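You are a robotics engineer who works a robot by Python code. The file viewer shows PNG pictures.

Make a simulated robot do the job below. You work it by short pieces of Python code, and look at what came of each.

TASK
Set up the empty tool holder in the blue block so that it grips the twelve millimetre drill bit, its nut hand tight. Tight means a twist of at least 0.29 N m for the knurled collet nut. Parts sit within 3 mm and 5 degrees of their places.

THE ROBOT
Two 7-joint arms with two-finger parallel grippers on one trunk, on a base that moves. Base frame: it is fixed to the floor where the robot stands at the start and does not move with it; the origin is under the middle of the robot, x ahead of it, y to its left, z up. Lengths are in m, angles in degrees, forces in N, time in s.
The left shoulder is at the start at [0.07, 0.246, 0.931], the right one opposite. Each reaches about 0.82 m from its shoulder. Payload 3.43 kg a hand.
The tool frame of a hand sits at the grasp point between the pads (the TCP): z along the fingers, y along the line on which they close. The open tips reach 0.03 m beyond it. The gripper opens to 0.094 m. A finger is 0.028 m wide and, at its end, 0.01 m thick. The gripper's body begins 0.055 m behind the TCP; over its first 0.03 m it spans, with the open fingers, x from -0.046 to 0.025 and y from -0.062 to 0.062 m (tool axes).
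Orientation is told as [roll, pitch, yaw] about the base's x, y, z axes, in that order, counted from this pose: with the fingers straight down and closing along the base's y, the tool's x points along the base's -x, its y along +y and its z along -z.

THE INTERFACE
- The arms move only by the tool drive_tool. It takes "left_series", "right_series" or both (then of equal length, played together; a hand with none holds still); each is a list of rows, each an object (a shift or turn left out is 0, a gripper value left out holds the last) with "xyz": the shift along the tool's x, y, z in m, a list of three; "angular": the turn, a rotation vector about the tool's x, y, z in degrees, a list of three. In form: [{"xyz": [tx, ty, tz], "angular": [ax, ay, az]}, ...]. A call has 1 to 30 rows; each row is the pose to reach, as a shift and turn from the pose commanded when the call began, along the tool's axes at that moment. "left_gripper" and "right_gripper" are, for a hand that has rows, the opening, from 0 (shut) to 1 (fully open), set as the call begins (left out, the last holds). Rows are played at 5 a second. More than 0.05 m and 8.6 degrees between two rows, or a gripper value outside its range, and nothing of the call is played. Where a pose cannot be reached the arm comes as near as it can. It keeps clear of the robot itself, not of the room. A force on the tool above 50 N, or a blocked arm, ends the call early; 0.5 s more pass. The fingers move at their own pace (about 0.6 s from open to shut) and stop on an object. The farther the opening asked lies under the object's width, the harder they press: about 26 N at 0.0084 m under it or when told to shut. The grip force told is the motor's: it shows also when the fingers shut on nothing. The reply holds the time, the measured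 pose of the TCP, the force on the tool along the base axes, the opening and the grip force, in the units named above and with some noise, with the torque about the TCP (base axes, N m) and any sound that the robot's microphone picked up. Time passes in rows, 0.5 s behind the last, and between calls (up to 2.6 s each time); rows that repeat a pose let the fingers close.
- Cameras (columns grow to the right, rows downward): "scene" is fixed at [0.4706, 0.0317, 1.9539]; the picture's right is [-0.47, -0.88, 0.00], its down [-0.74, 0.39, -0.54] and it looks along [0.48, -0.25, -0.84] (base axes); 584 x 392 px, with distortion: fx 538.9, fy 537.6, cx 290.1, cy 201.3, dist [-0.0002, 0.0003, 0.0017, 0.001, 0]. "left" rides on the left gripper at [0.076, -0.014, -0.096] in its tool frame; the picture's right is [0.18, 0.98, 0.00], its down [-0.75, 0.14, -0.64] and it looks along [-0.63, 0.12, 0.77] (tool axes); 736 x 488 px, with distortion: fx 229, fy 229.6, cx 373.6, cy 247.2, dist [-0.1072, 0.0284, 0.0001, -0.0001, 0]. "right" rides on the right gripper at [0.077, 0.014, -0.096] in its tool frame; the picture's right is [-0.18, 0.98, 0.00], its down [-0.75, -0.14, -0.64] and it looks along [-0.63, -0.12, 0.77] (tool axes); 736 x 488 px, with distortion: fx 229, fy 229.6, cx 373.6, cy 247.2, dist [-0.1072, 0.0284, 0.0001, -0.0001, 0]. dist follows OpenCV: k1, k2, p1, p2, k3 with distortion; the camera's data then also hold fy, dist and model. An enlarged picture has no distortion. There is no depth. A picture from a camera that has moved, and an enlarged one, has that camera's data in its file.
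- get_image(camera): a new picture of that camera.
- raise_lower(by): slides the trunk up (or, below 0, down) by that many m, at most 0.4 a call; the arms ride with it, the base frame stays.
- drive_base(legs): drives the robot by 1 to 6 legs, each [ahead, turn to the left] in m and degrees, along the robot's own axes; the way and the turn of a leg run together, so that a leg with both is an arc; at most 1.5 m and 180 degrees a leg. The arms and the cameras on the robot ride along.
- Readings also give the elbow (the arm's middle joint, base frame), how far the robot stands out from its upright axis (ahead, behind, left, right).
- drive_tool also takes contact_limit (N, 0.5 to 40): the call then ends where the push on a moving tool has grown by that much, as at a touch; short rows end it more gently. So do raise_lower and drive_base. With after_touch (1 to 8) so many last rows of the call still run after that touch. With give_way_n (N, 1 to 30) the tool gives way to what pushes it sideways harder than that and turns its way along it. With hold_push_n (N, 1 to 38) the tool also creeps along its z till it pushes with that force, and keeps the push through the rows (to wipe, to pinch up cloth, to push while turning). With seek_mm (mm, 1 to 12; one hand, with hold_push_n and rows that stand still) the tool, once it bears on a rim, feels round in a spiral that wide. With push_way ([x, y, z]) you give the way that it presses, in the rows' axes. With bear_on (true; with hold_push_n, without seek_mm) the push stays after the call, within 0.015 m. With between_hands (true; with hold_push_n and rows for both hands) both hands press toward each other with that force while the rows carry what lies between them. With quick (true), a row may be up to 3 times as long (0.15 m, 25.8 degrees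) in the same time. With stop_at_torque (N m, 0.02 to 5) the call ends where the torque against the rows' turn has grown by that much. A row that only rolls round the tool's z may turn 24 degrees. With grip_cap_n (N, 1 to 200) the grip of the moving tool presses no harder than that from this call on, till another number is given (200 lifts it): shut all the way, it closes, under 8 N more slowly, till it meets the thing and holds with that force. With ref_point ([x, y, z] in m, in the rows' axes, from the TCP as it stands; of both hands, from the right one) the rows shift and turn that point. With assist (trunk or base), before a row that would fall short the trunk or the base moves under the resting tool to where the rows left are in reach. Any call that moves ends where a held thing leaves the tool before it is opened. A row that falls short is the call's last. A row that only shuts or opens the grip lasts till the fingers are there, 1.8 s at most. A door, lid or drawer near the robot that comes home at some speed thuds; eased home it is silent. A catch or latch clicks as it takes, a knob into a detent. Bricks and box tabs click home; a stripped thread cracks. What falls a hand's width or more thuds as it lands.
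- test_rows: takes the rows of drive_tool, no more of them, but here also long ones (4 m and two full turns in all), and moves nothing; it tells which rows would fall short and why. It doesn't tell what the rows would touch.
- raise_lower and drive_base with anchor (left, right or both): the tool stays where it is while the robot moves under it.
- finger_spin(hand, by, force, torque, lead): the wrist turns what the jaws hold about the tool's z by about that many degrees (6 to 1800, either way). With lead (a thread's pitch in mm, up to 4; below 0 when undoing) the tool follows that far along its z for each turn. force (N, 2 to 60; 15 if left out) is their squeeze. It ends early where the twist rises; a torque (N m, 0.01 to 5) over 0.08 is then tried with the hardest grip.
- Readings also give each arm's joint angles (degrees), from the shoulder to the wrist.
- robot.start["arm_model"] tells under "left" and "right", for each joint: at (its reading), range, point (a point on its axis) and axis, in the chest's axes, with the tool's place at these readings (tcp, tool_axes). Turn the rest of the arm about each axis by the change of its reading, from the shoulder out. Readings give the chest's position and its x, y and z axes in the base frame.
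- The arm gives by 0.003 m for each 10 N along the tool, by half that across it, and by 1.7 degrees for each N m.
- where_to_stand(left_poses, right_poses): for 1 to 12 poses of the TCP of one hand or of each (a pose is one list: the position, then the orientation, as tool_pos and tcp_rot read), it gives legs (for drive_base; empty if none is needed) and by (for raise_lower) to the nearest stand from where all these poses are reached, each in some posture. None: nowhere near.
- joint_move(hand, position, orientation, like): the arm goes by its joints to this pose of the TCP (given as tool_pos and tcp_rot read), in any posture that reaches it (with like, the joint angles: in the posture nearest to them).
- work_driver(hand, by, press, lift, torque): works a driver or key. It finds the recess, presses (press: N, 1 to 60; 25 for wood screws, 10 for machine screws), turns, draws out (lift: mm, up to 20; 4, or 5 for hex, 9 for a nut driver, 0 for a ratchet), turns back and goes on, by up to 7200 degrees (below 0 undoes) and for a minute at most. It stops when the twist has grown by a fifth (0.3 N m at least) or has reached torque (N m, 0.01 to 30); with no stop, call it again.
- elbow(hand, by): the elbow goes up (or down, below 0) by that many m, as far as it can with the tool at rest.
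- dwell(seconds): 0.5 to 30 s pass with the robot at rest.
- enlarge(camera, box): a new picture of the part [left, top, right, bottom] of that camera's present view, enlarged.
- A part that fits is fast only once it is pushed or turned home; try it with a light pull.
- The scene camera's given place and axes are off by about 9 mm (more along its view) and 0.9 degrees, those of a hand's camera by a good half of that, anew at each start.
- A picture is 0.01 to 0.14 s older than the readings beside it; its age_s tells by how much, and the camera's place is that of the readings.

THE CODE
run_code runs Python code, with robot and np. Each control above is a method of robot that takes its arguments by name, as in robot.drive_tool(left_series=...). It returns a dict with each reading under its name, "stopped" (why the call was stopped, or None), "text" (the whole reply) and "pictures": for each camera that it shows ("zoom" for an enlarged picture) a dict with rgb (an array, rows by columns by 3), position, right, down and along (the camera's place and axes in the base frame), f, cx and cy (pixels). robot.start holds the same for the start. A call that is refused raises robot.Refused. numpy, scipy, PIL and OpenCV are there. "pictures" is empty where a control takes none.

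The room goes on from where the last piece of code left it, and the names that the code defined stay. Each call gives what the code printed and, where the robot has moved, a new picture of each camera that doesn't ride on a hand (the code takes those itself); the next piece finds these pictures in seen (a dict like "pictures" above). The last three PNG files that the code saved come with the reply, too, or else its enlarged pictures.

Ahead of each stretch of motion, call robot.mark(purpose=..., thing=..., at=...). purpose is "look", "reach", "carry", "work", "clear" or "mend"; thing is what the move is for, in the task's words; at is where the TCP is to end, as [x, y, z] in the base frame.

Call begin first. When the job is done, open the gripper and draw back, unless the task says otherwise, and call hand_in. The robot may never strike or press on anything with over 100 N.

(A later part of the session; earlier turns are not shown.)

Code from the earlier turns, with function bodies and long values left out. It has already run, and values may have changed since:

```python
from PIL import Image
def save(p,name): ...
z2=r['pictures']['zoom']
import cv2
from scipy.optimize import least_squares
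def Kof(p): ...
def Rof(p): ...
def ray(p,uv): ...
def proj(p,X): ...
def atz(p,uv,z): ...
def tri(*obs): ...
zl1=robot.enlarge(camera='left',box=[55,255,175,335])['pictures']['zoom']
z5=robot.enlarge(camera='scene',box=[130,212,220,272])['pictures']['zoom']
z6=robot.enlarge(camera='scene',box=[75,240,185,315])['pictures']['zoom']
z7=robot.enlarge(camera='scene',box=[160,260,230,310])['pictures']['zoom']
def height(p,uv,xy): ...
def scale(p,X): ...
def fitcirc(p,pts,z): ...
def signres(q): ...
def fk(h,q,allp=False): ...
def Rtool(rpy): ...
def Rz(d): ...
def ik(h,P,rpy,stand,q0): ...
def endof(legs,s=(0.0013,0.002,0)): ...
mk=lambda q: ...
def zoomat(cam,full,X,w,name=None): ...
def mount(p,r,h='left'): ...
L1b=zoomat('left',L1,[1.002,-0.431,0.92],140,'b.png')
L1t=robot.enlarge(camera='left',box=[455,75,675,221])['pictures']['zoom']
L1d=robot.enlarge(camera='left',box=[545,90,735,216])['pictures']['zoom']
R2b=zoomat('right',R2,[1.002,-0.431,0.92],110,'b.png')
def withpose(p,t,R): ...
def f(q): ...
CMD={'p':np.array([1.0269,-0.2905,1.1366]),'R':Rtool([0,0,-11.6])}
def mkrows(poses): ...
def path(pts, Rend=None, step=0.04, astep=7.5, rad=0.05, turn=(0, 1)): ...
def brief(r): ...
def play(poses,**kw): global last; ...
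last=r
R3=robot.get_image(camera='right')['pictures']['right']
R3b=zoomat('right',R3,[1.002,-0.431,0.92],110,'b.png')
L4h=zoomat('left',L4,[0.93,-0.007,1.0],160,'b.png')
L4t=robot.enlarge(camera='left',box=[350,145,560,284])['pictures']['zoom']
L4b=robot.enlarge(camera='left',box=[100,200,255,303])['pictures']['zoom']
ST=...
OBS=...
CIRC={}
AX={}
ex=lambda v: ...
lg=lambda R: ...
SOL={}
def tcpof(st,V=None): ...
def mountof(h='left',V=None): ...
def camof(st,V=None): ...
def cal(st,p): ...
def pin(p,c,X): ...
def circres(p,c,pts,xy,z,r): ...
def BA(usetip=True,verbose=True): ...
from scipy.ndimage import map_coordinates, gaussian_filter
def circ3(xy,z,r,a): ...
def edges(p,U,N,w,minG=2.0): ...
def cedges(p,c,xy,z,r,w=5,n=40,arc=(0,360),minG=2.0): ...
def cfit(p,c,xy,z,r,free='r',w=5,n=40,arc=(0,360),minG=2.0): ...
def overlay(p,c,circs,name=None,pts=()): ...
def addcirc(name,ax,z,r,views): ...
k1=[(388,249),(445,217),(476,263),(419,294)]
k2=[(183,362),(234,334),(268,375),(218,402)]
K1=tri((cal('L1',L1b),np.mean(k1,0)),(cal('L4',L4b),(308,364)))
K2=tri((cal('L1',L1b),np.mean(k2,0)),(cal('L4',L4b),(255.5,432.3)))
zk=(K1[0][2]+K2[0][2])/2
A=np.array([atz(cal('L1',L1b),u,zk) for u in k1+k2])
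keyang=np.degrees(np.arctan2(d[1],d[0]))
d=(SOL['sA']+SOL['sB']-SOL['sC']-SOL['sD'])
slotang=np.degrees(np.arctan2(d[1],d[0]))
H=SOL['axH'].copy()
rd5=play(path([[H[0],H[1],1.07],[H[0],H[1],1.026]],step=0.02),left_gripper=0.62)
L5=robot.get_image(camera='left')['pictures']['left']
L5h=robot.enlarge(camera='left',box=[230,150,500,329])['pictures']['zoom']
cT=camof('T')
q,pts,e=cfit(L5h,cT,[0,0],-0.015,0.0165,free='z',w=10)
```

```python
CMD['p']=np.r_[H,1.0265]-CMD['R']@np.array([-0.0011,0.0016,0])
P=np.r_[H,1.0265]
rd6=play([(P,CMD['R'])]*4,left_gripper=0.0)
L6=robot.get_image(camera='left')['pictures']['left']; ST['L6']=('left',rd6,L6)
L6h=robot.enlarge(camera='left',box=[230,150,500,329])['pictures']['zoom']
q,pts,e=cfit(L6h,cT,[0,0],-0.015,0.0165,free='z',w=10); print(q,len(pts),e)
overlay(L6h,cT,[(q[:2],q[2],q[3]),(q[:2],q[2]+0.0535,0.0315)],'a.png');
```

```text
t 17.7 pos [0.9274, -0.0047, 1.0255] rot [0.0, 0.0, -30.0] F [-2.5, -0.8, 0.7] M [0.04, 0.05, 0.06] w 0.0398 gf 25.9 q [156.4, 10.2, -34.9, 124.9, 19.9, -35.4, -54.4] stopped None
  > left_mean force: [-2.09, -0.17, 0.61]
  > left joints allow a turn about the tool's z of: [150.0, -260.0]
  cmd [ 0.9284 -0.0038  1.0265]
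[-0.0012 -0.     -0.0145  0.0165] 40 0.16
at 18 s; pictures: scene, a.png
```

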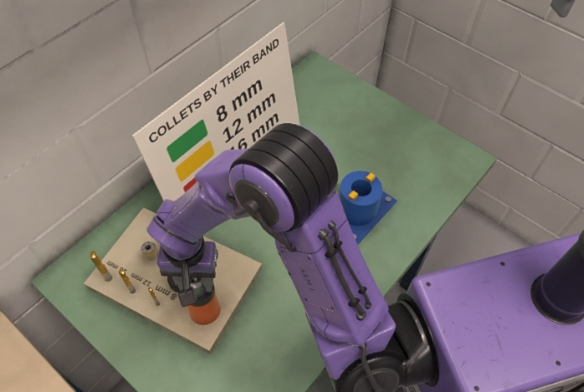

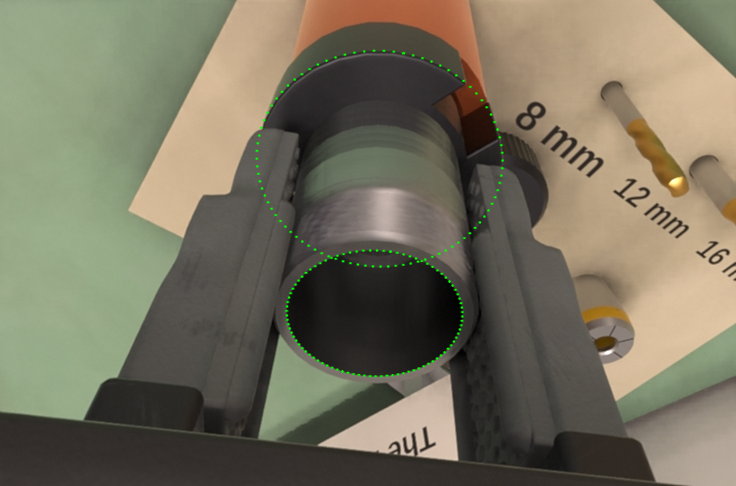

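```python
B=SOL['axB'].copy(); yawB=-30+keyang-slotang; RB=Rtool([0,0,yawB]); off=RB@np.array([-0.0012,0,0])
robot.mark(purpose='carry',thing='tool holder',at=[B[0],B[1],0.994])
ps=path([[H[0],H[1],1.155],[B[0]-off[0],B[1]-off[1],1.135],[B[0]-off[0],B[1]-off[1],1.108]],RB,step=0.035,rad=0.025,turn=(0.25,0.9))
print(len(ps),robot.test_rows(left_series=mkrows(ps))['text'])
rd7=play(ps)
L7=robot.get_image(camera='left')['pictures']['left']; ST['L7']=('left',rd7,L7)
L7h=robot.enlarge(camera='left',box=[230,150,500,329])['pictures']['zoom']
q,pts,e=cfit(L7h,cT,[0,0],-0.015,0.0165,free='z',w=10); print(q,len(pts),e)
overlay(L7h,cT,[(q[:2],q[2],q[3]),(q[:2],q[2]+0.0535,0.0315)],'a.png');
L7b=robot.enlarge(camera='left',box=[240,60,510,239])['pictures']['zoom']; save(L7b,'b.png')
R7b=zoomat('right',R3,[1.007,-0.431,0.99],120,'c.png')
```

```text
22 every row is in reach
t 23.3 pos [1.0072, -0.4318, 1.1084] rot [0.0, 0.0, -23.2] F [0.2, -0.3, -10.3] M [-0.01, 0.0, 0.01] w 0.0398 gf 26.5 q [147.3, -11.9, 22.0, 89.6, 14.9, -65.6, 32.6] stopped None
  > left joints allow a turn about the tool's z of: [290.0, -20.0]
  cmd [ 1.0062 -0.4313  1.108 ]
[-0.0012 -0.0001 -0.0145  0.0165] 40 0.14
at 23 s; pictures: scene, a.png, b.png, c.png
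```

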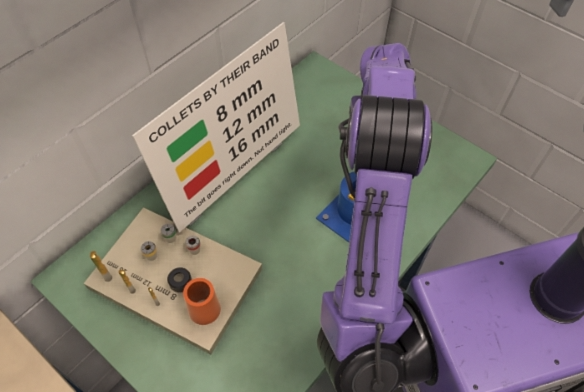

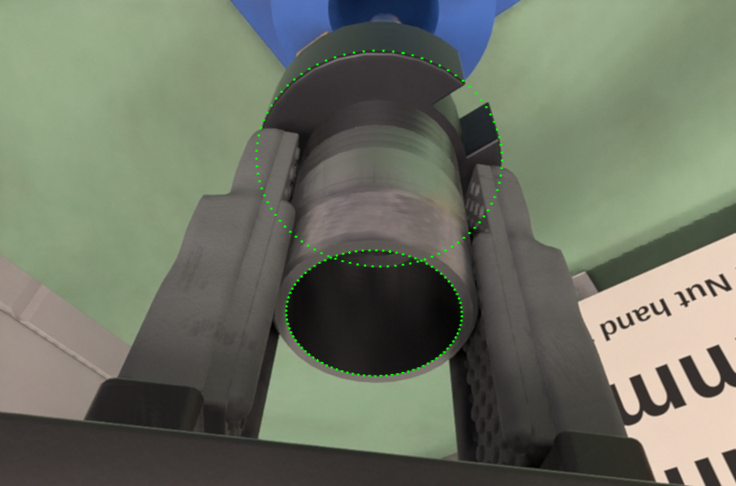

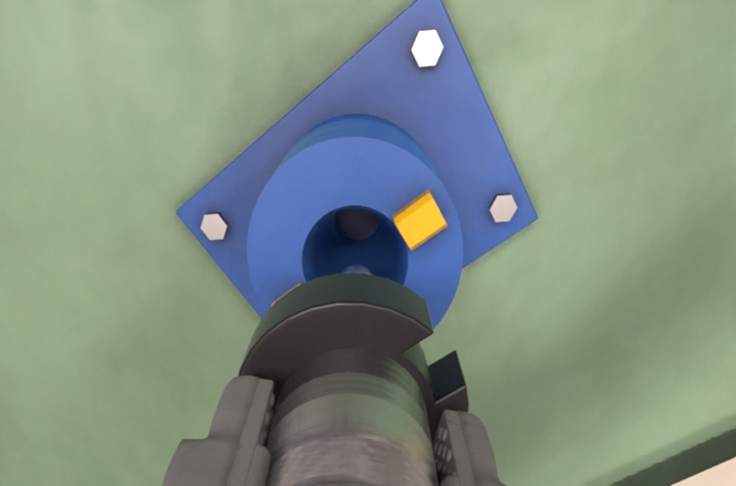

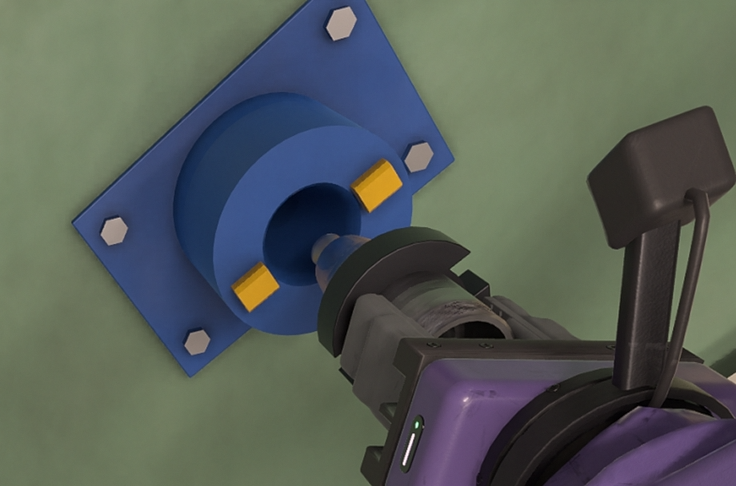

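```python
OBS['b1'].append(('L7',L7b,(427,48)));OBS['b2'].append(('L7',L7b,(503,208)));OBS['b3'].append(('L7',L7b,(214,227)))
OBS['c2'].append(('L7',L7b,(537,217)));OBS['c3'].append(('L7',L7b,(176,212)))
AX['B']=SOL['axB'];AX['H']=SOL['axH']
addcirc('Bin','B',*SOL['Bin'],[('L7',L7b,None)]); addcirc('Bout','B',*SOL['Bout'],[('L7',L7b,None)]); addcirc('Hin','H',*SOL['Hin'],[('L5',L5h,[(295,315),(383,252),(470,315),(383,377)])])
BA(False,False)
def totool(st,X): t,R=tcpof(st); return (np.array(X)-t)@R
print('block in tool',totool('L7',np.r_[SOL['axB'],SOL['Bin'][0]]))
pT=withpose(L7h,*cT)
sa,sb=atz(pT,(463,86),0.038),atz(pT,(499,142),0.038); print(sa,sb)
t,R=tcpof('L7'); d=R@((sa+sb)/2-[-0.0012,0,0]); print('slot dir',np.degrees(np.arctan2(d[1],d[0])))
kk=np.mean([atz(cal('L7',L7b),u,0.9486) for u in [(396,226),(433,199),(447,225),(412,250)]],0); d=kk[:2]-SOL['axB']; print('key dir',np.degrees(np.arctan2(d[1],d[0])))
```

```text
Bin L7 [ 1.0066 -0.4327  0.9385  0.0235] 17 0.31
Bout L7 [ 1.0067 -0.4328  0.9384  0.048 ] 19 0.36
Hin L5 [ 0.9281 -0.0051  1.0412  0.0164] 24 0.15
Hin [ 0.9282 -0.0043] [1.0404 0.0165] [('S', 0.4), ('L4', 0.3), ('L5', 0.2)]
Bin [ 1.0067 -0.4326] [0.9381 0.0236] [('S', 0.2), ('L1', 0.2), ('R2', 0.3), ('R3', 0.3), ('L4', 0.1), ('L7', 0.4)]
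Bout [ 1.0067 -0.4326] [0.938  0.0479] [('S', 0.2), ('L1', 0.4), ('R2', 0.2), ('R3', 0.4), ('L4', 0.2), ('L0', 0.2), ('L7', 0.4)]
tip [0.0136 0.0473 0.0258] [ 0.   0.5  0.1 -0.3 -0.6 -0.9  0.8  0.8]
cost 38.69229514932977 638 160
S [-0.0012  0.0051  0.0018] [-0.2229  0.0289  0.1765] sd [0.0024 0.0022 0.0037]
mleft [0.0012 0.0034 0.0031] [0.1435 0.2807 0.0903] sd [0.0008 0.0003 0.0035]
mright [ 0.0031  0.004  -0.0023] [0.2463 0.0766 0.1777] sd [0.0019 0.002  0.0035]
mount [ 0.0772 -0.0109 -0.0934]
L0 [0.501  0.1887 1.1373] [ 0.0001 -0.0001 -0.0001] [ 0.03 -0.01  0.03]
L1 [ 1.0267 -0.2907  1.1368] [ 0.0004 -0.0006  0.0003] [0.   0.02 0.03]
L2 [ 1.0273 -0.2907  1.1359] [-0.0002  0.0001 -0.0003] [-0.04  0.04 -0.05]
L3 [ 1.0267 -0.2903  1.1367] [0.0001 0.0002 0.0001] [-0.03  0.06 -0.04]
L4 [ 0.931  -0.0063  1.0955] [-0.0006 -0.0007 -0.0001] [0.   0.02 0.02]
R1 [ 0.8399 -0.6282  1.1931] [-0.0001  0.0003  0.0001] [-0.02 -0.03 -0.04]
R2 [ 0.8393 -0.6281  1.393 ] [-0.0003 -0.0001  0.    ] [-0.02  0.06  0.03]
R3 [ 0.8385 -0.6279  1.5033] [ 0.0005 -0.0002 -0.0001] [ 0.04 -0.02  0.01]
L5 [ 0.9267 -0.0052  1.0261] [ 0.      0.0008 -0.0001] [-0.01 -0.05 -0.05]
L6 [ 0.9271 -0.0046  1.0257] [-0.0003  0.0001  0.0002] [ 0.   -0.02  0.02]
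L7 [ 1.0075 -0.4317  1.1084] [ 0.0003  0.0001 -0.    ] [ 0.01 -0.05  0.01]
block in tool [ 0.0005 -0.0012  0.1703]
[0.0256 0.015  0.038 ] [0.0134 0.0275 0.038 ]
slot dir 110.97254115899155
key dir 110.38191090647766
at 23 s; pictures: none, as the robot has not moved
```

```python
P=CMD['p']+CMD['R']@np.array([0.0018,-0.0012,0])
r=play(path([[P[0],P[1],1.085],[P[0],P[1],1.012]],step=0.02))
L8=robot.get_image(camera='left')['pictures']['left']; rd8=r; ST['L8']=('left',rd8,L8); cT=camof('T')
L8b=robot.enlarge(camera='left',box=[240,100,510,279])['pictures']['zoom']
q,pts,e=cfit(L8b,cT,[-0.0015,0],0.074,0.0479,free='z',w=10,arc=(-70,70)); print(q,len(pts),e)
overlay(L8b,cT,[(q[:2],q[2],q[3])],'a.png');
if np.linalg.norm(q[:2]-[-0.0018,0])<0.0015 and r['stopped'] is None:
    r=play([(np.array([P[0],P[1],z]),CMD['R']) for z in (1.008,1.004,1.0,0.997,0.995,0.9935,0.992,0.991,0.990,0.989,0.988)],contact_limit=10)
    save(robot.enlarge(camera='left',box=[240,100,510,279])['pictures']['zoom'],'b.png')
    zoomat('right',R3,[1.007,-0.431,0.96],120,'c.png');
```

```text
t 25.3 pos [1.0055, -0.433, 1.0107] rot [0.0, -0.1, -23.2] F [0.2, -0.3, -9.1] M [0.02, 0.0, 0.02] w 0.0398 gf 25.8 q [135.5, -12.7, 21.8, 90.5, 4.0, -51.5, 33.0] stopped None
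  > left joints allow a turn about the tool's z of: [260.0, -20.0]
  cmd [ 1.0041 -0.4317  1.012 ]
[-0.001   0.0004  0.0721  0.0479] 33 0.3
t 27.2 pos [1.0056, -0.4325, 0.9988] rot [0.0, -0.1, -23.4] F [1.3, -0.6, -8.5] M [-0.09, -0.06, 0.05] w 0.0398 gf 26.3 q [134.0, -13.1, 21.2, 90.4, 3.5, -49.9, 32.4] stopped stopped in row 7 (left hand): the force on the tool changed by as much as was asked; the commanded pose now lies on the row's line, as far along as the tool got
  > left joints allow a turn about the tool's z of: [250.0, -20.0]
  > stopped in row 7 (left hand): the force on the tool changed by as much as was asked; the commanded pose now lies on the row's line, as far along as the tool got
  cmd [ 1.0056 -0.4325  0.9988]
at 27 s; pictures: scene, a.png, b.png, c.png
```

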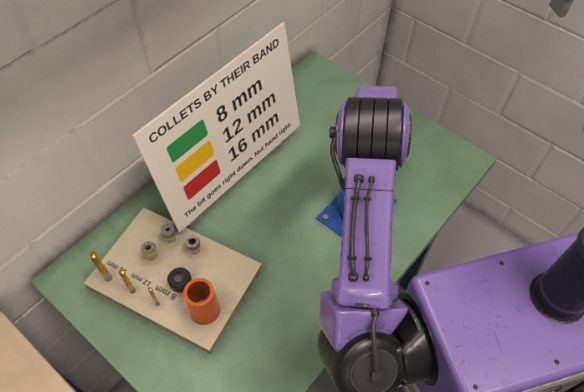

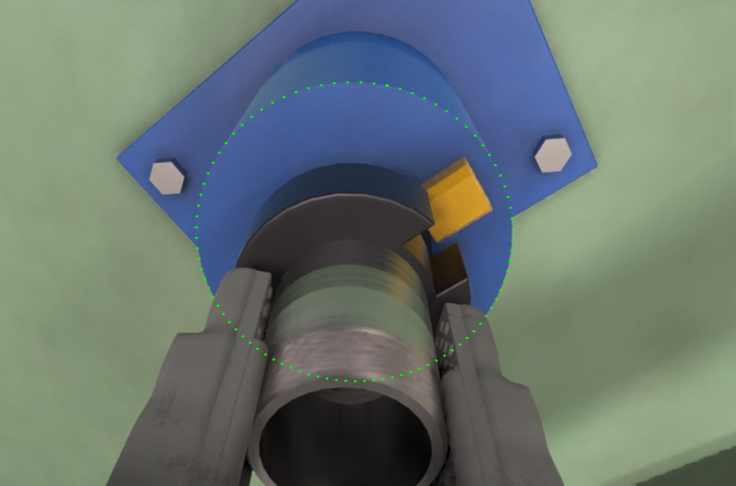

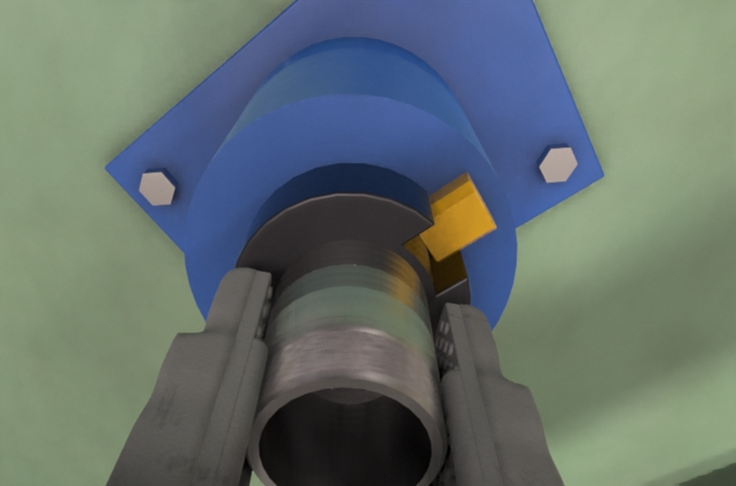

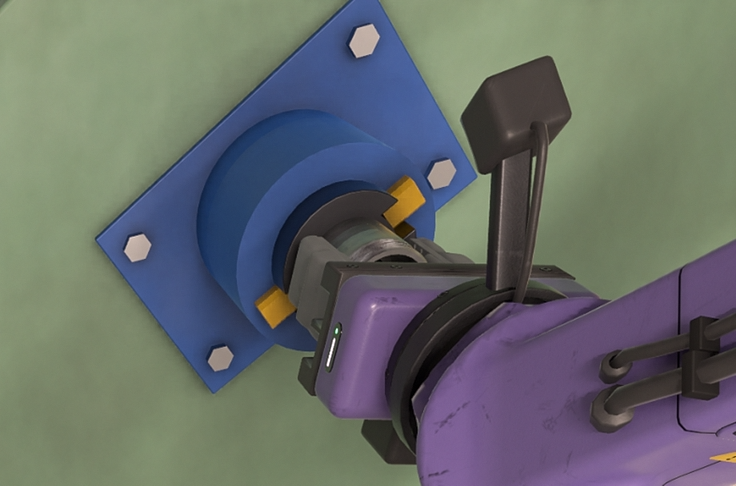

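```python
rd9=last
L9b=robot.enlarge(camera='left',box=[240,100,510,279])['pictures']['zoom']
q,pts,e=cfit(L9b,cT,[-0.0015,0],0.06,0.0479,free='z',w=10,arc=(-90,90)); print('block',q,len(pts),e); qb=q
L9k=robot.enlarge(camera='left',box=[360,155,450,215])['pictures']['zoom']; save(L9k,'a.png')
R9k=zoomat('right',R3,[1.003,-0.436,0.95],60,'b.png')
q,pts,e=cfit(L9b,cT,[-0.0015,0],0.054,0.0315,free='',w=5,arc=(-70,25)); print('flange bottom',q,len(pts),e)
q2,pts,e=cfit(L9b,cT,[-0.0015,0],0.038,0.0315,free='',w=5,arc=(-70,25)); print('flange top',q2,len(pts),e)
overlay(L9b,cT,[(x[:2],x[2],x[3]) for x in (q,q2,qb)],'c.png');
```

```text
block [-0.0015 -0.0004  0.0606  0.0479] 34 0.28
flange bottom [0.0087 0.003  0.054  0.0315] 2 0.0
flange top [-0.0008 -0.0001  0.038   0.0315] 40 0.45
at 27 s; pictures: a.png, b.png, c.png
```

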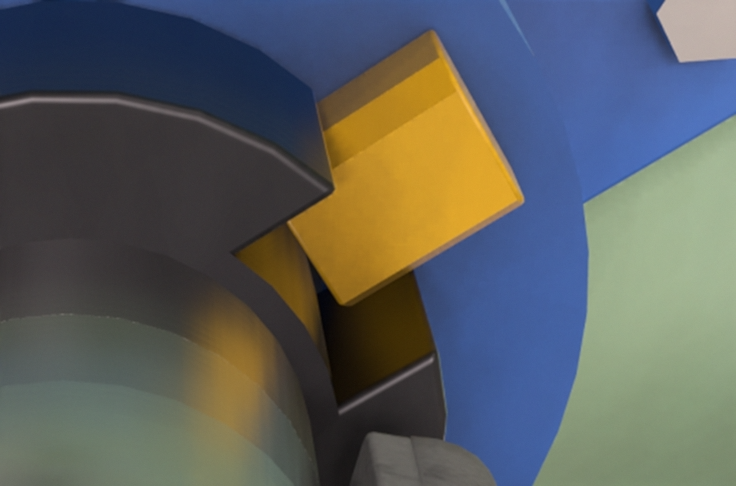

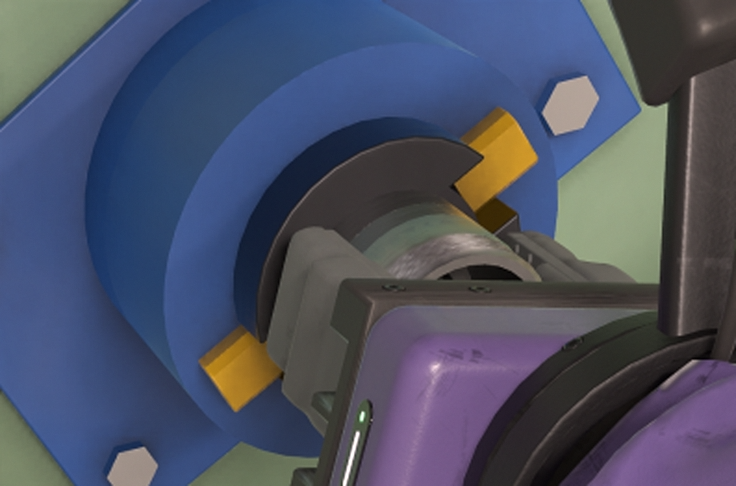

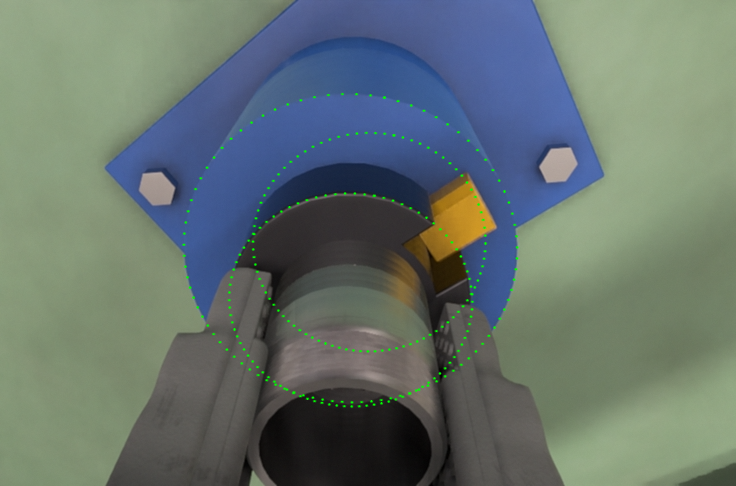

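```python
pT=withpose(L9k,*cT)
kb=atz(pT,(433,30),0.0606); print(kb,height(pT,(447,53),kb))
for zz in (0.049,0.050):
    A=np.array([atz(pT,u,zz) for u in [(465,89),(523,202),(345,306),(333,167)]]); d=A[1]-A[2]; print(zz,'edge dir',np.degrees(np.arctan2(d[1],d[0])))
    ka=45.0; print((A-np.r_[qb[:2],0])@Rz(ka))
print('kb',(kb-np.r_[qb[:2],0])@Rz(ka))
A=np.array([atz(pT,u,0.038) for u in [(333,190),(437,355),(232,253),(338,413)]]); print((A-np.r_[qb[:2],0])@Rz(ka)); print(height(pT,(314,92),A[0]))
print(last['text'])
```

```text
[0.0331 0.0243 0.0606] (array([0.0333, 0.0246, 0.0544]), np.float64(0.00032809608219477074))
0.049 edge dir 45.76536646154191
[[ 0.0424 -0.0056  0.049 ]
 [ 0.042   0.0055  0.049 ]
 [ 0.0252  0.0052  0.049 ]
 [ 0.0305 -0.006   0.049 ]]
0.05 edge dir 45.765366461541916
[[ 0.0423 -0.0052  0.05  ]
 [ 0.042   0.0059  0.05  ]
 [ 0.025   0.0057  0.05  ]
 [ 0.0304 -0.0056  0.05  ]]
kb [ 0.042  -0.0069  0.0606]
[[ 0.031  -0.0089  0.038 ]
 [ 0.031   0.0079  0.038 ]
 [ 0.0219 -0.0089  0.038 ]
 [ 0.0217  0.008   0.038 ]]
(array([0.0268, 0.0154, 0.0586]), np.float64(0.00030016121250660483))
time: 27.2
left_tool_pos: [1.0056, -0.4325, 0.9988]
left_tcp_rot: [0.0, -0.1, -23.4]
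left_ft_force: [1.3, -0.6, -8.5]
left_moment: [-0.09, -0.06, 0.05]
left_width: 0.0398
left_gripper_force: 26.3
left_joint angles: [134.0, -13.1, 21.2, 90.4, 3.5, -49.9, 32.4]
left_elbow: [0.8181, -0.2659, 1.4163]
right_tool_pos: [0.8405, -0.6291, 1.5036]
right_tcp_rot: [0.2, 0.0, -11.6]
right_ft_force: [-0.2, -0.3, 0.6]
right_moment: [0.03, 0.03, 0.03]
right_width: 0.0942
right_gripper_force: 0.1
right_joint angles: [169.6, 19.7, 45.7, 66.2, 50.1, -164.0, 107.4]
right_elbow: [0.574, -0.7191, 1.5102]
left joints allow a turn about the tool's z of: [250.0, -20.0]
trunk travel left (down, up): [-0.82, 0.02]
robot x, y, heading: [0.4975, -0.3748, -11.7]
stands out: [0.568, 0.272, 0.312, 0.403]
chest position: [0.4988, -0.3753, 1.241]
chest axes: [[0.9797, -0.2007, -0.0012], [0.2007, 0.9797, 0.0], [0.0012, -0.0002, 1.0]]
stopped in row 7 (left hand): the force on the tool changed by as much as was asked; the commanded pose now lies on the row's line, as far along as the tool got
at 27 s; pictures: none, as the robot has not moved
```

```python
P=CMD['p'].copy()
r=play([(P-[0,0,d],CMD['R']) for d in (0.001,0.002,0.003,0.003,0.003)])
q,pts,e=cfit(robot.enlarge(camera='left',box=[240,100,510,279])['pictures']['zoom'],cT,[-0.0015,0],0.06,0.0479,free='z',w=10,arc=(-90,90)); print('block',q,len(pts),e)
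```

```text
t 28.3 pos [1.0055, -0.4325, 0.9988] rot [0.0, -0.2, -23.2] F [2.5, 2.2, 1.4] M [-0.17, 0.07, -0.04] w 0.0398 gf 25.9 q [133.9, -13.2, 21.1, 90.2, 3.4, -49.8, 32.5] stopped None
  > left_mean force: [2.21, 1.16, -0.69]
  > left joints allow a turn about the tool's z of: [250.0, -20.0]
  cmd [ 1.0056 -0.4325  0.9958]
block [-0.0015 -0.0005  0.0606  0.0479] 34 0.25
at 28 s; pictures: scene, 089_zoom.png
```

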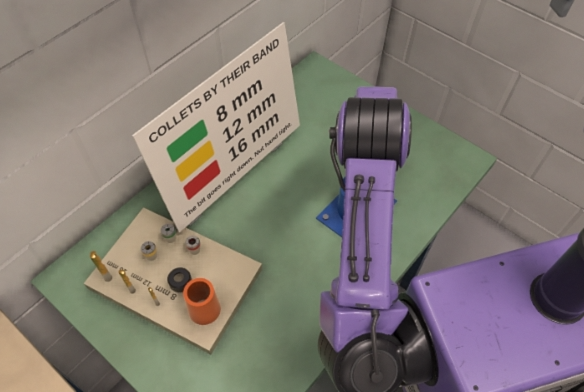

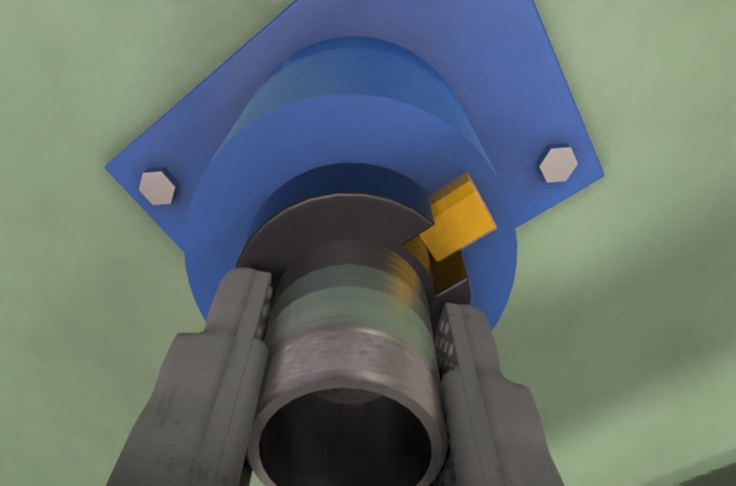

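```python
C=SOL['colY'].copy(); print(C)
P=CMD['p'].copy()
robot.mark(purpose='clear',thing='tool holder',at=[P[0],P[1],0.999])
r=play([(P+[0,0,0.001],CMD['R']),(P+[0,0,0.002],CMD['R'])],left_gripper=0.54)
robot.mark(purpose='reach',thing='yellow 12 mm collet',at=[C[0],C[1],0.93])
ps=path([[P[0],P[1],1.075],[1.05,0.0,1.06],[C[0],C[1],1.03],[C[0],C[1],0.985]],step=0.042,rad=0.03)
print(len(ps),robot.test_rows(left_series=mkrows(ps))['text'])
rd10=play(ps)
L10=robot.get_image(camera='left')['pictures']['left']; ST['L10']=('left',rd10,L10)
L10c=zoomat('left',cal('L10',L10),C-[0,0,0.015],122,'a.png')
L10w=robot.enlarge(camera='left',box=[190,30,610,308])['pictures']['zoom']; save(L10w,'b.png')
S10=robot.enlarge(camera='scene',box=[50,110,290,290])['pictures']['zoom']; save(S10,'c.png')
```

```text
[1.1    0.0521 0.9139]
t 30.0 pos [1.0047, -0.4324, 0.9978] rot [0.0, -0.2, -23.2] F [0.8, -0.5, 0.2] M [0.03, -0.03, 0.04] w 0.0505 gf 0.1 q [133.6, -13.2, 21.0, 90.1, 3.4, -49.7, 32.4] stopped None
  > left joints allow a turn about the tool's z of: [250.0, -20.0]
  cmd [ 1.0056 -0.4325  0.9978]
20 every row is in reach
t 34.6 pos [1.0983, 0.0531, 0.9858] rot [0.0, -0.2, -23.2] F [-0.3, -0.2, 0.3] M [-0.06, 0.03, 0.0] w 0.0505 gf 0.1 q [134.1, 41.8, -7.1, 77.2, -12.9, -58.8, -13.8] stopped None
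  > left joints allow a turn about the tool's z of: [180.0, -220.0]
  cmd [1.1    0.0521 0.985 ]
at 35 s; pictures: scene, a.png, b.png, c.png
```

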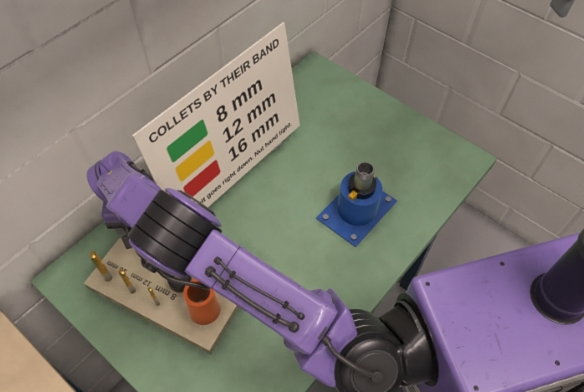

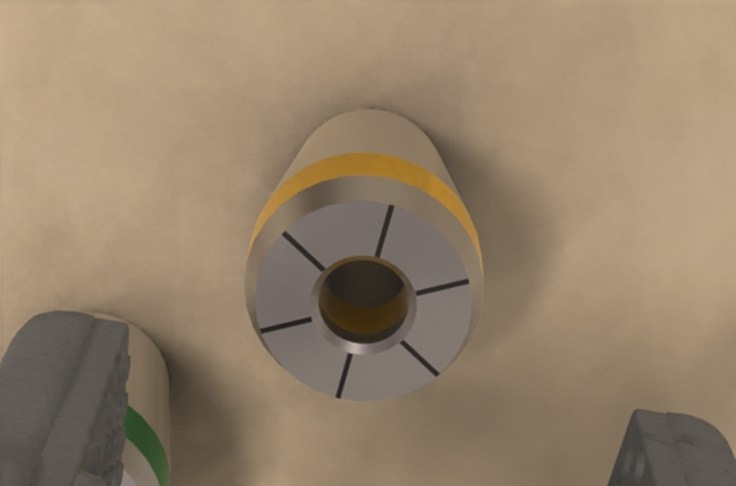

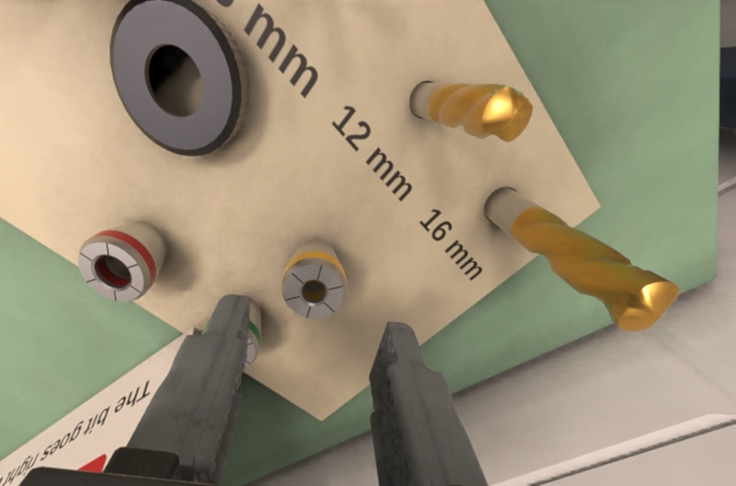

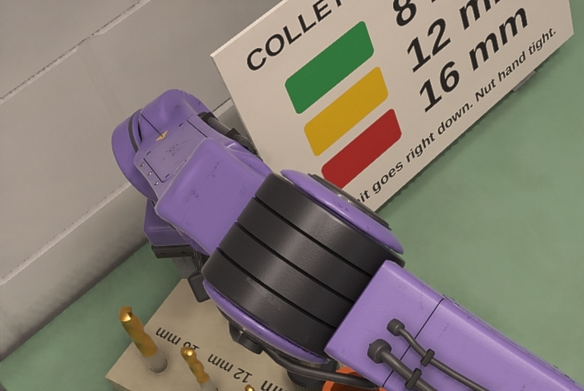

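```python
L10n=zoomat('left',cal('L10',L10),SOL['nut'],150)
L10d=robot.enlarge(camera='left',box=[405,50,535,136])['pictures']['zoom']
S10h=robot.enlarge(camera='scene',box=[315,155,412,220])['pictures']['zoom']
R10h=zoomat('right',R3,[1.007,-0.432,0.98],100)
R10w=zoomat('right',R3,[1.12,0.03,1.1],230,'b.png')
OBS['colY'].append(('L10',L10c,(364,304))); OBS['colR'].append(('L10',L10w,(112,270))); OBS['t3'].append(('L10',L10w,(600,206)))
AX['C']=C[:2]; AX['N']=SOL['nut'][:2]
addcirc('Ctop','C',0.914,0.0145,[('L10',L10c,[(255,300),(365,201),(473,300),(365,401)]),('S',z5,[(71,235),(120,191),(162,222),(112,265)])])
addcirc('Nin','N',0.899,0.011,[('L10',L10n,None),('S',z7,None),('L4',L4h,None),('L1',L1t,None)])
AX['H2']=SOL['axB'].copy()
addcirc('H2in','H2',1.0132,0.0165,[('S',S10h,None),('R3',R10h,None)])
BA(False,False)
c=camof('L10'); xy=SOL['axC']; zt=SOL['Ctop'][0]
for n,uv,rr in [('chamfer end',(365,176),0.0165),('band end',(366,153),0.0165),('bottom',(369,109),0.0118)]:
    o,v=ray(cal('L10',L10c),uv); d=np.dot(xy-o[:2],v[:2])/np.linalg.norm(v[:2])-rr; print(n,(o+v*d/np.linalg.norm(v[:2]))[2]-zt)
overlay(L10c,c,[(xy,*SOL['Ctop']),(xy,zt-0.004,0.0165),(xy,zt-0.011,0.0165),(xy,zt-0.045,0.0118),(xy,zt-0.0015,0.006)],'a.png')
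overlay(S10h,camof('S'),[(SOL['axH2'],*SOL['H2in'])],'c.png');
print(totool('L10',np.r_[xy,zt]),SOL['t3'])
```

```text
Ctop L10 [1.1007 0.0512 0.914  0.0146] 23 0.24
Ctop S [1.1008 0.0523 0.914  0.0145] 22 0.39
Nin L10 [1.0108 0.0174 0.899  0.0109] 22 0.16
Nin S [1.0103 0.0183 0.899  0.0109] 20 0.23
Nin L4 [1.0103 0.0176 0.899  0.0109] 21 0.33
Nin L1 [1.0104 0.0169 0.899  0.0108] 24 0.23
H2in S [ 1.0057 -0.4322  1.0132  0.0164] 23 0.0
H2in R3 [ 1.0057 -0.4321  1.0132  0.0165] 24 0.1
Hin [ 0.9282 -0.0044] [1.041  0.0165] [('S', 0.3), ('L4', 0.3), ('L5', 0.2)]
Bin [ 1.0066 -0.4326] [0.9387 0.0236] [('S', 0.2), ('L1', 0.2), ('R2', 0.3), ('R3', 0.3), ('L4', 0.1), ('L7', 0.4)]
Bout [ 1.0066 -0.4326] [0.9386 0.0479] [('S', 0.2), ('L1', 0.4), ('R2', 0.2), ('R3', 0.4), ('L4', 0.2), ('L0', 0.2), ('L7', 0.4)]
Ctop [1.0999 0.0515] [0.9155 0.0144] [('L10', 0.2), ('S', 0.4)]
Nin [1.0106 0.0175] [0.8987 0.0109] [('L10', 0.2), ('S', 0.5), ('L4', 0.4), ('L1', 0.3)]
H2in [ 1.0057 -0.432 ] [1.0136 0.0164] [('S', 0.0), ('R3', 0.1)]
tip [0.0136 0.0472 0.0254] [ 0.   0.5  0.1 -0.3 -0.7 -0.9  0.8  0.8]
cost 49.235770965133604 847 184
S [ 0.0001  0.0078 -0.0001] [-0.3699  0.035   0.1053] sd [0.0019 0.0017 0.0036]
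mleft [0.0011 0.0035 0.0028] [0.1623 0.2891 0.1067] sd [0.0008 0.0002 0.0035]
mright [ 0.0031  0.0043 -0.0028] [0.2733 0.078  0.1881] sd [0.0018 0.0019 0.0035]
mount [ 0.0771 -0.0108 -0.0937]
L0 [0.501  0.1888 1.1374] [ 0.0001 -0.     -0.    ] [ 0.03 -0.02  0.03]
L1 [ 1.0267 -0.2906  1.1369] [ 0.0004 -0.0005  0.0004] [-0.    0.03  0.03]
L2 [ 1.0274 -0.2906  1.1359] [-0.0001  0.0002 -0.0003] [-0.04  0.04 -0.05]
L3 [ 1.0268 -0.2903  1.1368] [0.0002 0.0002 0.0002] [-0.04  0.06 -0.04]
L4 [ 0.9311 -0.0064  1.0955] [-0.0005 -0.0008 -0.0001] [-0.01  0.03  0.03]
R1 [ 0.8399 -0.6282  1.1931] [-0.0001  0.0003  0.0001] [-0.02 -0.03 -0.04]
R2 [ 0.8393 -0.6281  1.393 ] [-0.0003 -0.0001  0.    ] [-0.02  0.06  0.03]
R3 [ 0.8385 -0.6279  1.5033] [ 0.0005 -0.0002 -0.0001] [ 0.04 -0.02  0.01]
L5 [ 0.9268 -0.0054  1.0262] [0.0001 0.0006 0.    ] [-0.01 -0.05 -0.05]
L6 [ 0.9271 -0.0045  1.0257] [-0.0003  0.0002  0.0002] [ 0.   -0.01  0.02]
L7 [ 1.0074 -0.4316  1.1085] [0.0002 0.0002 0.0001] [ 0.01 -0.04  0.01]
L8 [ 1.0055 -0.4332  1.0107] [ 0.     -0.0002 -0.    ] [0.05 0.01 0.02]
L10 [1.0981 0.0532 0.9854] [-0.0002  0.0001 -0.0004] [-0.01 -0.05 -0.05]
chamfer end -0.002815637809188143
band end -0.01082249425921944
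bottom -0.041992214776980785
[-0.002  -0.0009  0.07  ] [1.1055 0.2056 0.8714]
at 35 s; pictures: b.png, a.png, c.png
```

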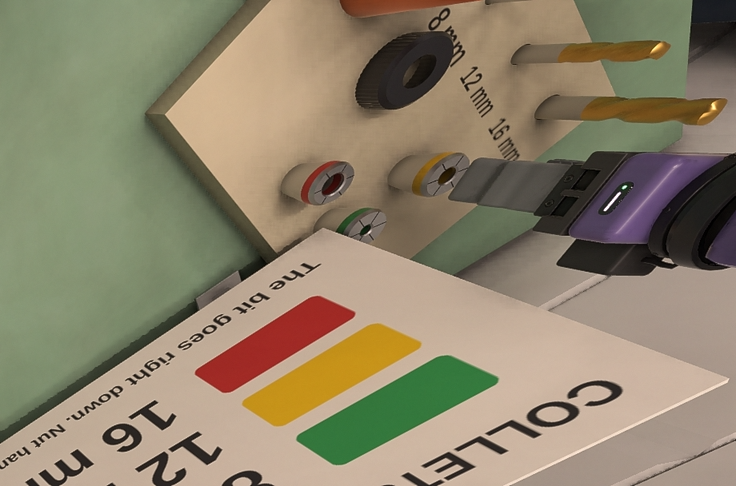

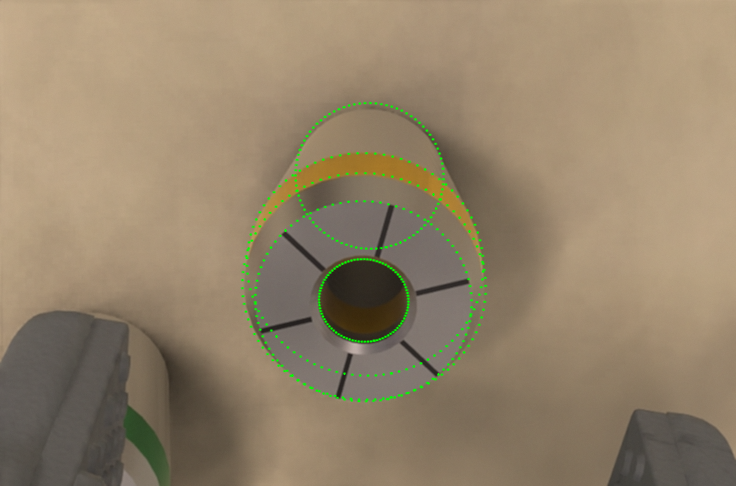

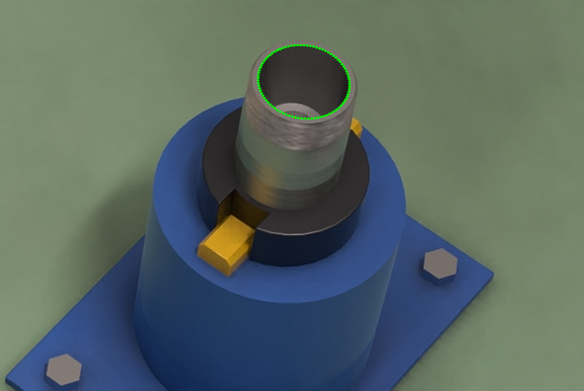

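```python
pS=cal('S',S10)
for uv in [(205,105),(175,89),(112,140),(235,128)]: print(uv,atz(pS,uv,1.175),atz(pS,uv,1.2))
print('sign top',tri((pS,(210,55)),(cal('R3',R10w),(727,381))))
p,R,pts=fk('left',last['left_joint angles'],True); ca=np.array(last['chest axes']).T; print(pts@ca.T+last['chest position'], ca@p+last['chest position'])
# bit
AX['D']=[1.04,0.117]
print(tri((cal('S',z6),(306,265)),(cal('L10',L10w),(428,99)),(cal('L4',L4t),(411,149)),(cal('L1',L1d),(358,207))))
print(tri((cal('S',z6),(247,158)),(cal('L10',L10w),(517,113)),(cal('L4',L4t),(505,261)),(cal('L1',L1d),(650,281))))
save(L10d,'a.png'); save(L10n,'b.png')
```

```text
(205, 105) [1.1308 0.0157 1.175 ] [1.1096 0.0164 1.2   ]
(175, 89) [1.1587 0.0326 1.175 ] [1.1366 0.0328 1.2   ]
(112, 140) [1.1313 0.0947 1.175 ] [1.1101 0.0929 1.2   ]
(235, 128) [1.0965 0.0014 1.175 ] [1.0764 0.0026 1.2   ]
sign top (array([ 1.165 , -0.0046,  1.19  ]), [0.0015, 0.0015])
[[ 0.6021 -0.2157  1.2419]
 [ 0.616  -0.1479  1.2418]
 [ 0.6731 -0.1005  1.2868]
 [ 0.8255  0.009   1.3691]
 [ 0.9225  0.0341  1.3211]
 [ 1.097   0.0534  1.1766]
 [ 1.0972  0.0533  1.1216]] [1.0977 0.0531 0.9866]
(array([1.0393, 0.1169, 0.8737]), [0.0007, 0.001, 0.0006, 0.0004])
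(array([1.0385, 0.1161, 0.9715]), [0.0018, 0.0014, 0.002, 0.0002])
at 35 s; pictures: a.png, b.png
```

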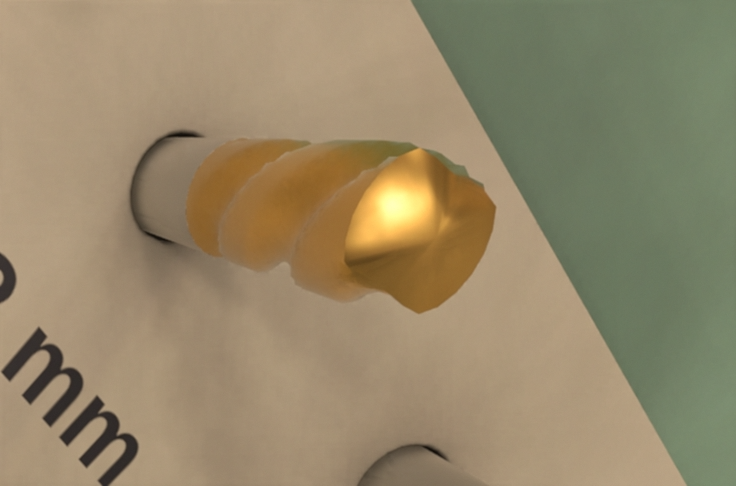

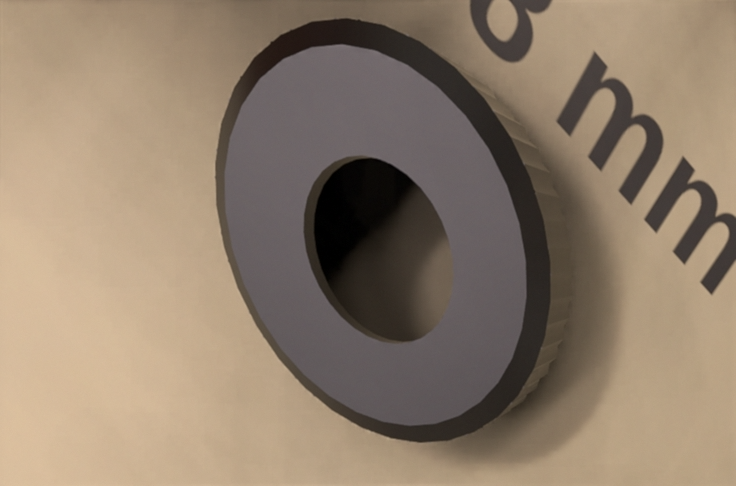

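```python
def play(poses,**kw):
    global last
    r=robot.drive_tool(left_series=mkrows(poses),**kw); last=r
    if r['stopped'] is None: CMD['p'],CMD['R']=np.array(poses[-1][0]),poses[-1][1]
    else:
        allp=[(CMD['p'],CMD['R'])]+list(poses); best=None; X=np.array(r['left_tool_pos']); Rm=Rtool(r['left_tcp_rot'])
        for (a,Ra),(b,Rb) in zip(allp[:-1],allp[1:]):
            for t in np.linspace(0,1,41):
                Y=a+(np.array(b)-a)*t; RR=Ra@ex(lg(Ra.T@Rb)*t); d=np.linalg.norm(Y-X)**2+(0.3*np.linalg.norm(lg(RR.T@Rm)))**2
                if best is None or d<best[0]: best=(d,Y,RR)
        CMD['p'],CMD['R']=best[1],best[2]
    brief(r); print('  cmd',CMD['p']); return r
CMD['p']=np.array([1.0987,0.0528,0.9852]); CMD['R']=Rtool([0,-0.1,-23.2]); cT=camof('T')
C=SOL['axC'].copy()
robot.mark(purpose='reach',thing='yellow 12 mm collet',at=[C[0],C[1],0.929])
rd11=play(path([[C[0],C[1],0.965],[C[0],C[1],0.929]],Rtool([0,0,-23.2]),step=0.015),contact_limit=6)
L11=robot.get_image(camera='left')['pictures']['left']; ST['L11']=('left',rd11,L11)
L11c=robot.enlarge(camera='left',box=[280,170,480,303])['pictures']['zoom']
q,pts,e=cfit(L11c,cT,[0,0],0.0135,0.0144,free='z',w=10); print(q,len(pts),e)
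overlay(L11c,cT,[(q[:2],q[2],q[3])],'a.png');
zoomat('right',R3,[1.1,0.05,0.92],90,'b.png');
```

```text
t 37.4 pos [1.0977, 0.0528, 0.9294] rot [0.0, -0.1, -23.2] F [0.3, 0.2, -0.5] M [-0.03, -0.03, 0.0] w 0.0505 gf 0.0 q [124.0, 42.6, -3.3, 73.8, -13.5, -52.9, -16.6] stopped None
  > left joints allow a turn about the tool's z of: [180.0, -220.0]
  cmd [1.0999 0.0515 0.929 ]
[-0.0004 -0.0005  0.0132  0.0144] 2 0.0
at 37 s; pictures: scene, a.png, b.png
```

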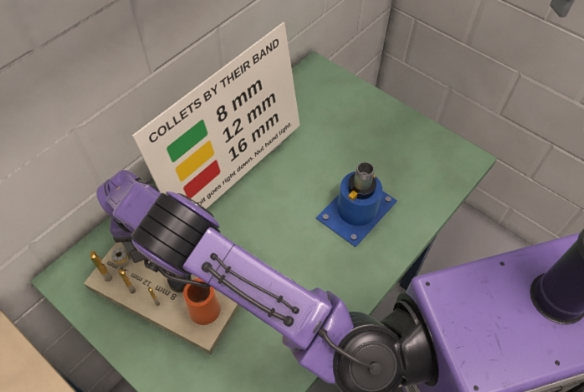

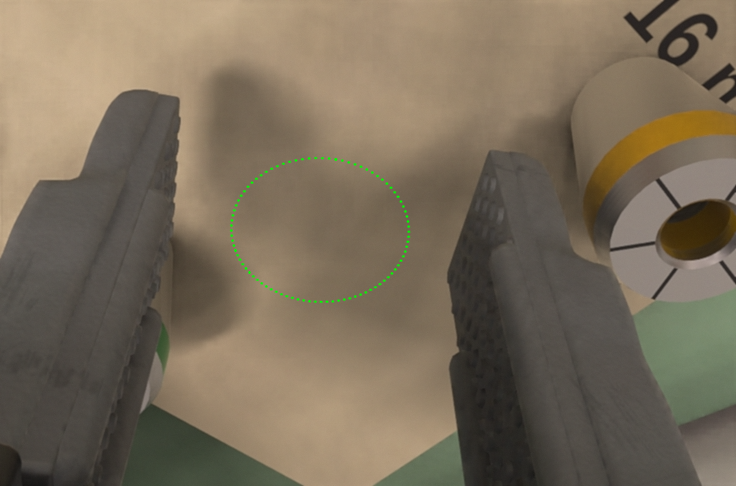

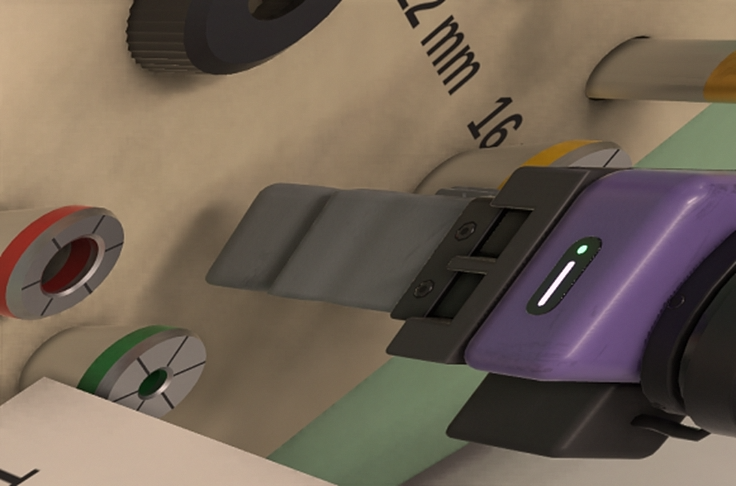

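```python
save(L11,'a.png')
X=atz(cal('L11',L11c),(700,233),0.9155); print(X)
L11y=zoomat('left',cal('L11',L11),X,130)
c=camof('L11'); qC,pts,e=cfit(L11y,c,X[:2],0.9155,0.0144,free='z',w=8); print('collet',qC,len(pts),e,qC[:2]-C)
overlay(L11y,c,[(qC[:2],qC[2],qC[3]),(qC[:2],qC[2]-0.043,0.0116)],'b.png')
S11=robot.enlarge(camera='scene',box=[70,200,270,360])['pictures']['zoom']
overlay(S11,camof('S'),[(qC[:2],qC[2],qC[3]),(SOL['axN'],*SOL['Nin'])],'c.png',pts=[SOL[k] for k in ('t1','t2','t3')]+[np.array([1.0393,0.1169,0.8737])]);
print(last['text'])
```

```text
[1.1116 0.1127 0.9155]
collet [1.1114 0.1125 0.9163 0.0144] 39 0.28 [0.0115 0.061 ]
time: 37.4
left_tool_pos: [1.0977, 0.0528, 0.9294]
left_tcp_rot: [0.0, -0.1, -23.2]
left_ft_force: [0.3, 0.2, -0.5]
left_moment: [-0.03, -0.03, 0.0]
left_width: 0.0505
left_gripper_force: 0.0
left_joint angles: [124.0, 42.6, -3.3, 73.8, -13.5, -52.9, -16.6]
left_elbow: [0.8427, 0.0087, 1.3368]
right_tool_pos: [0.8399, -0.6282, 1.5036]
right_tcp_rot: [0.2, -0.1, -11.6]
right_ft_force: [0.0, 0.1, -0.5]
right_moment: [0.01, 0.03, 0.0]
right_width: 0.0942
right_gripper_force: 0.0
right_joint angles: [169.5, 19.8, 45.9, 66.4, 49.9, -163.9, 107.4]
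right_elbow: [0.5716, -0.7226, 1.5137]
left joints allow a turn about the tool's z of: [180.0, -220.0]
trunk travel left (down, up): [-0.82, 0.02]
robot x, y, heading: [0.4975, -0.3748, -11.7]
stands out: [0.555, 0.272, 0.592, 0.404]
chest position: [0.4983, -0.3752, 1.2418]
chest axes: [[0.9797, -0.2007, -0.0002], [0.2007, 0.9797, -0.0002], [0.0002, 0.0001, 1.0]]
at 37 s; pictures: a.png, b.png, c.png
```

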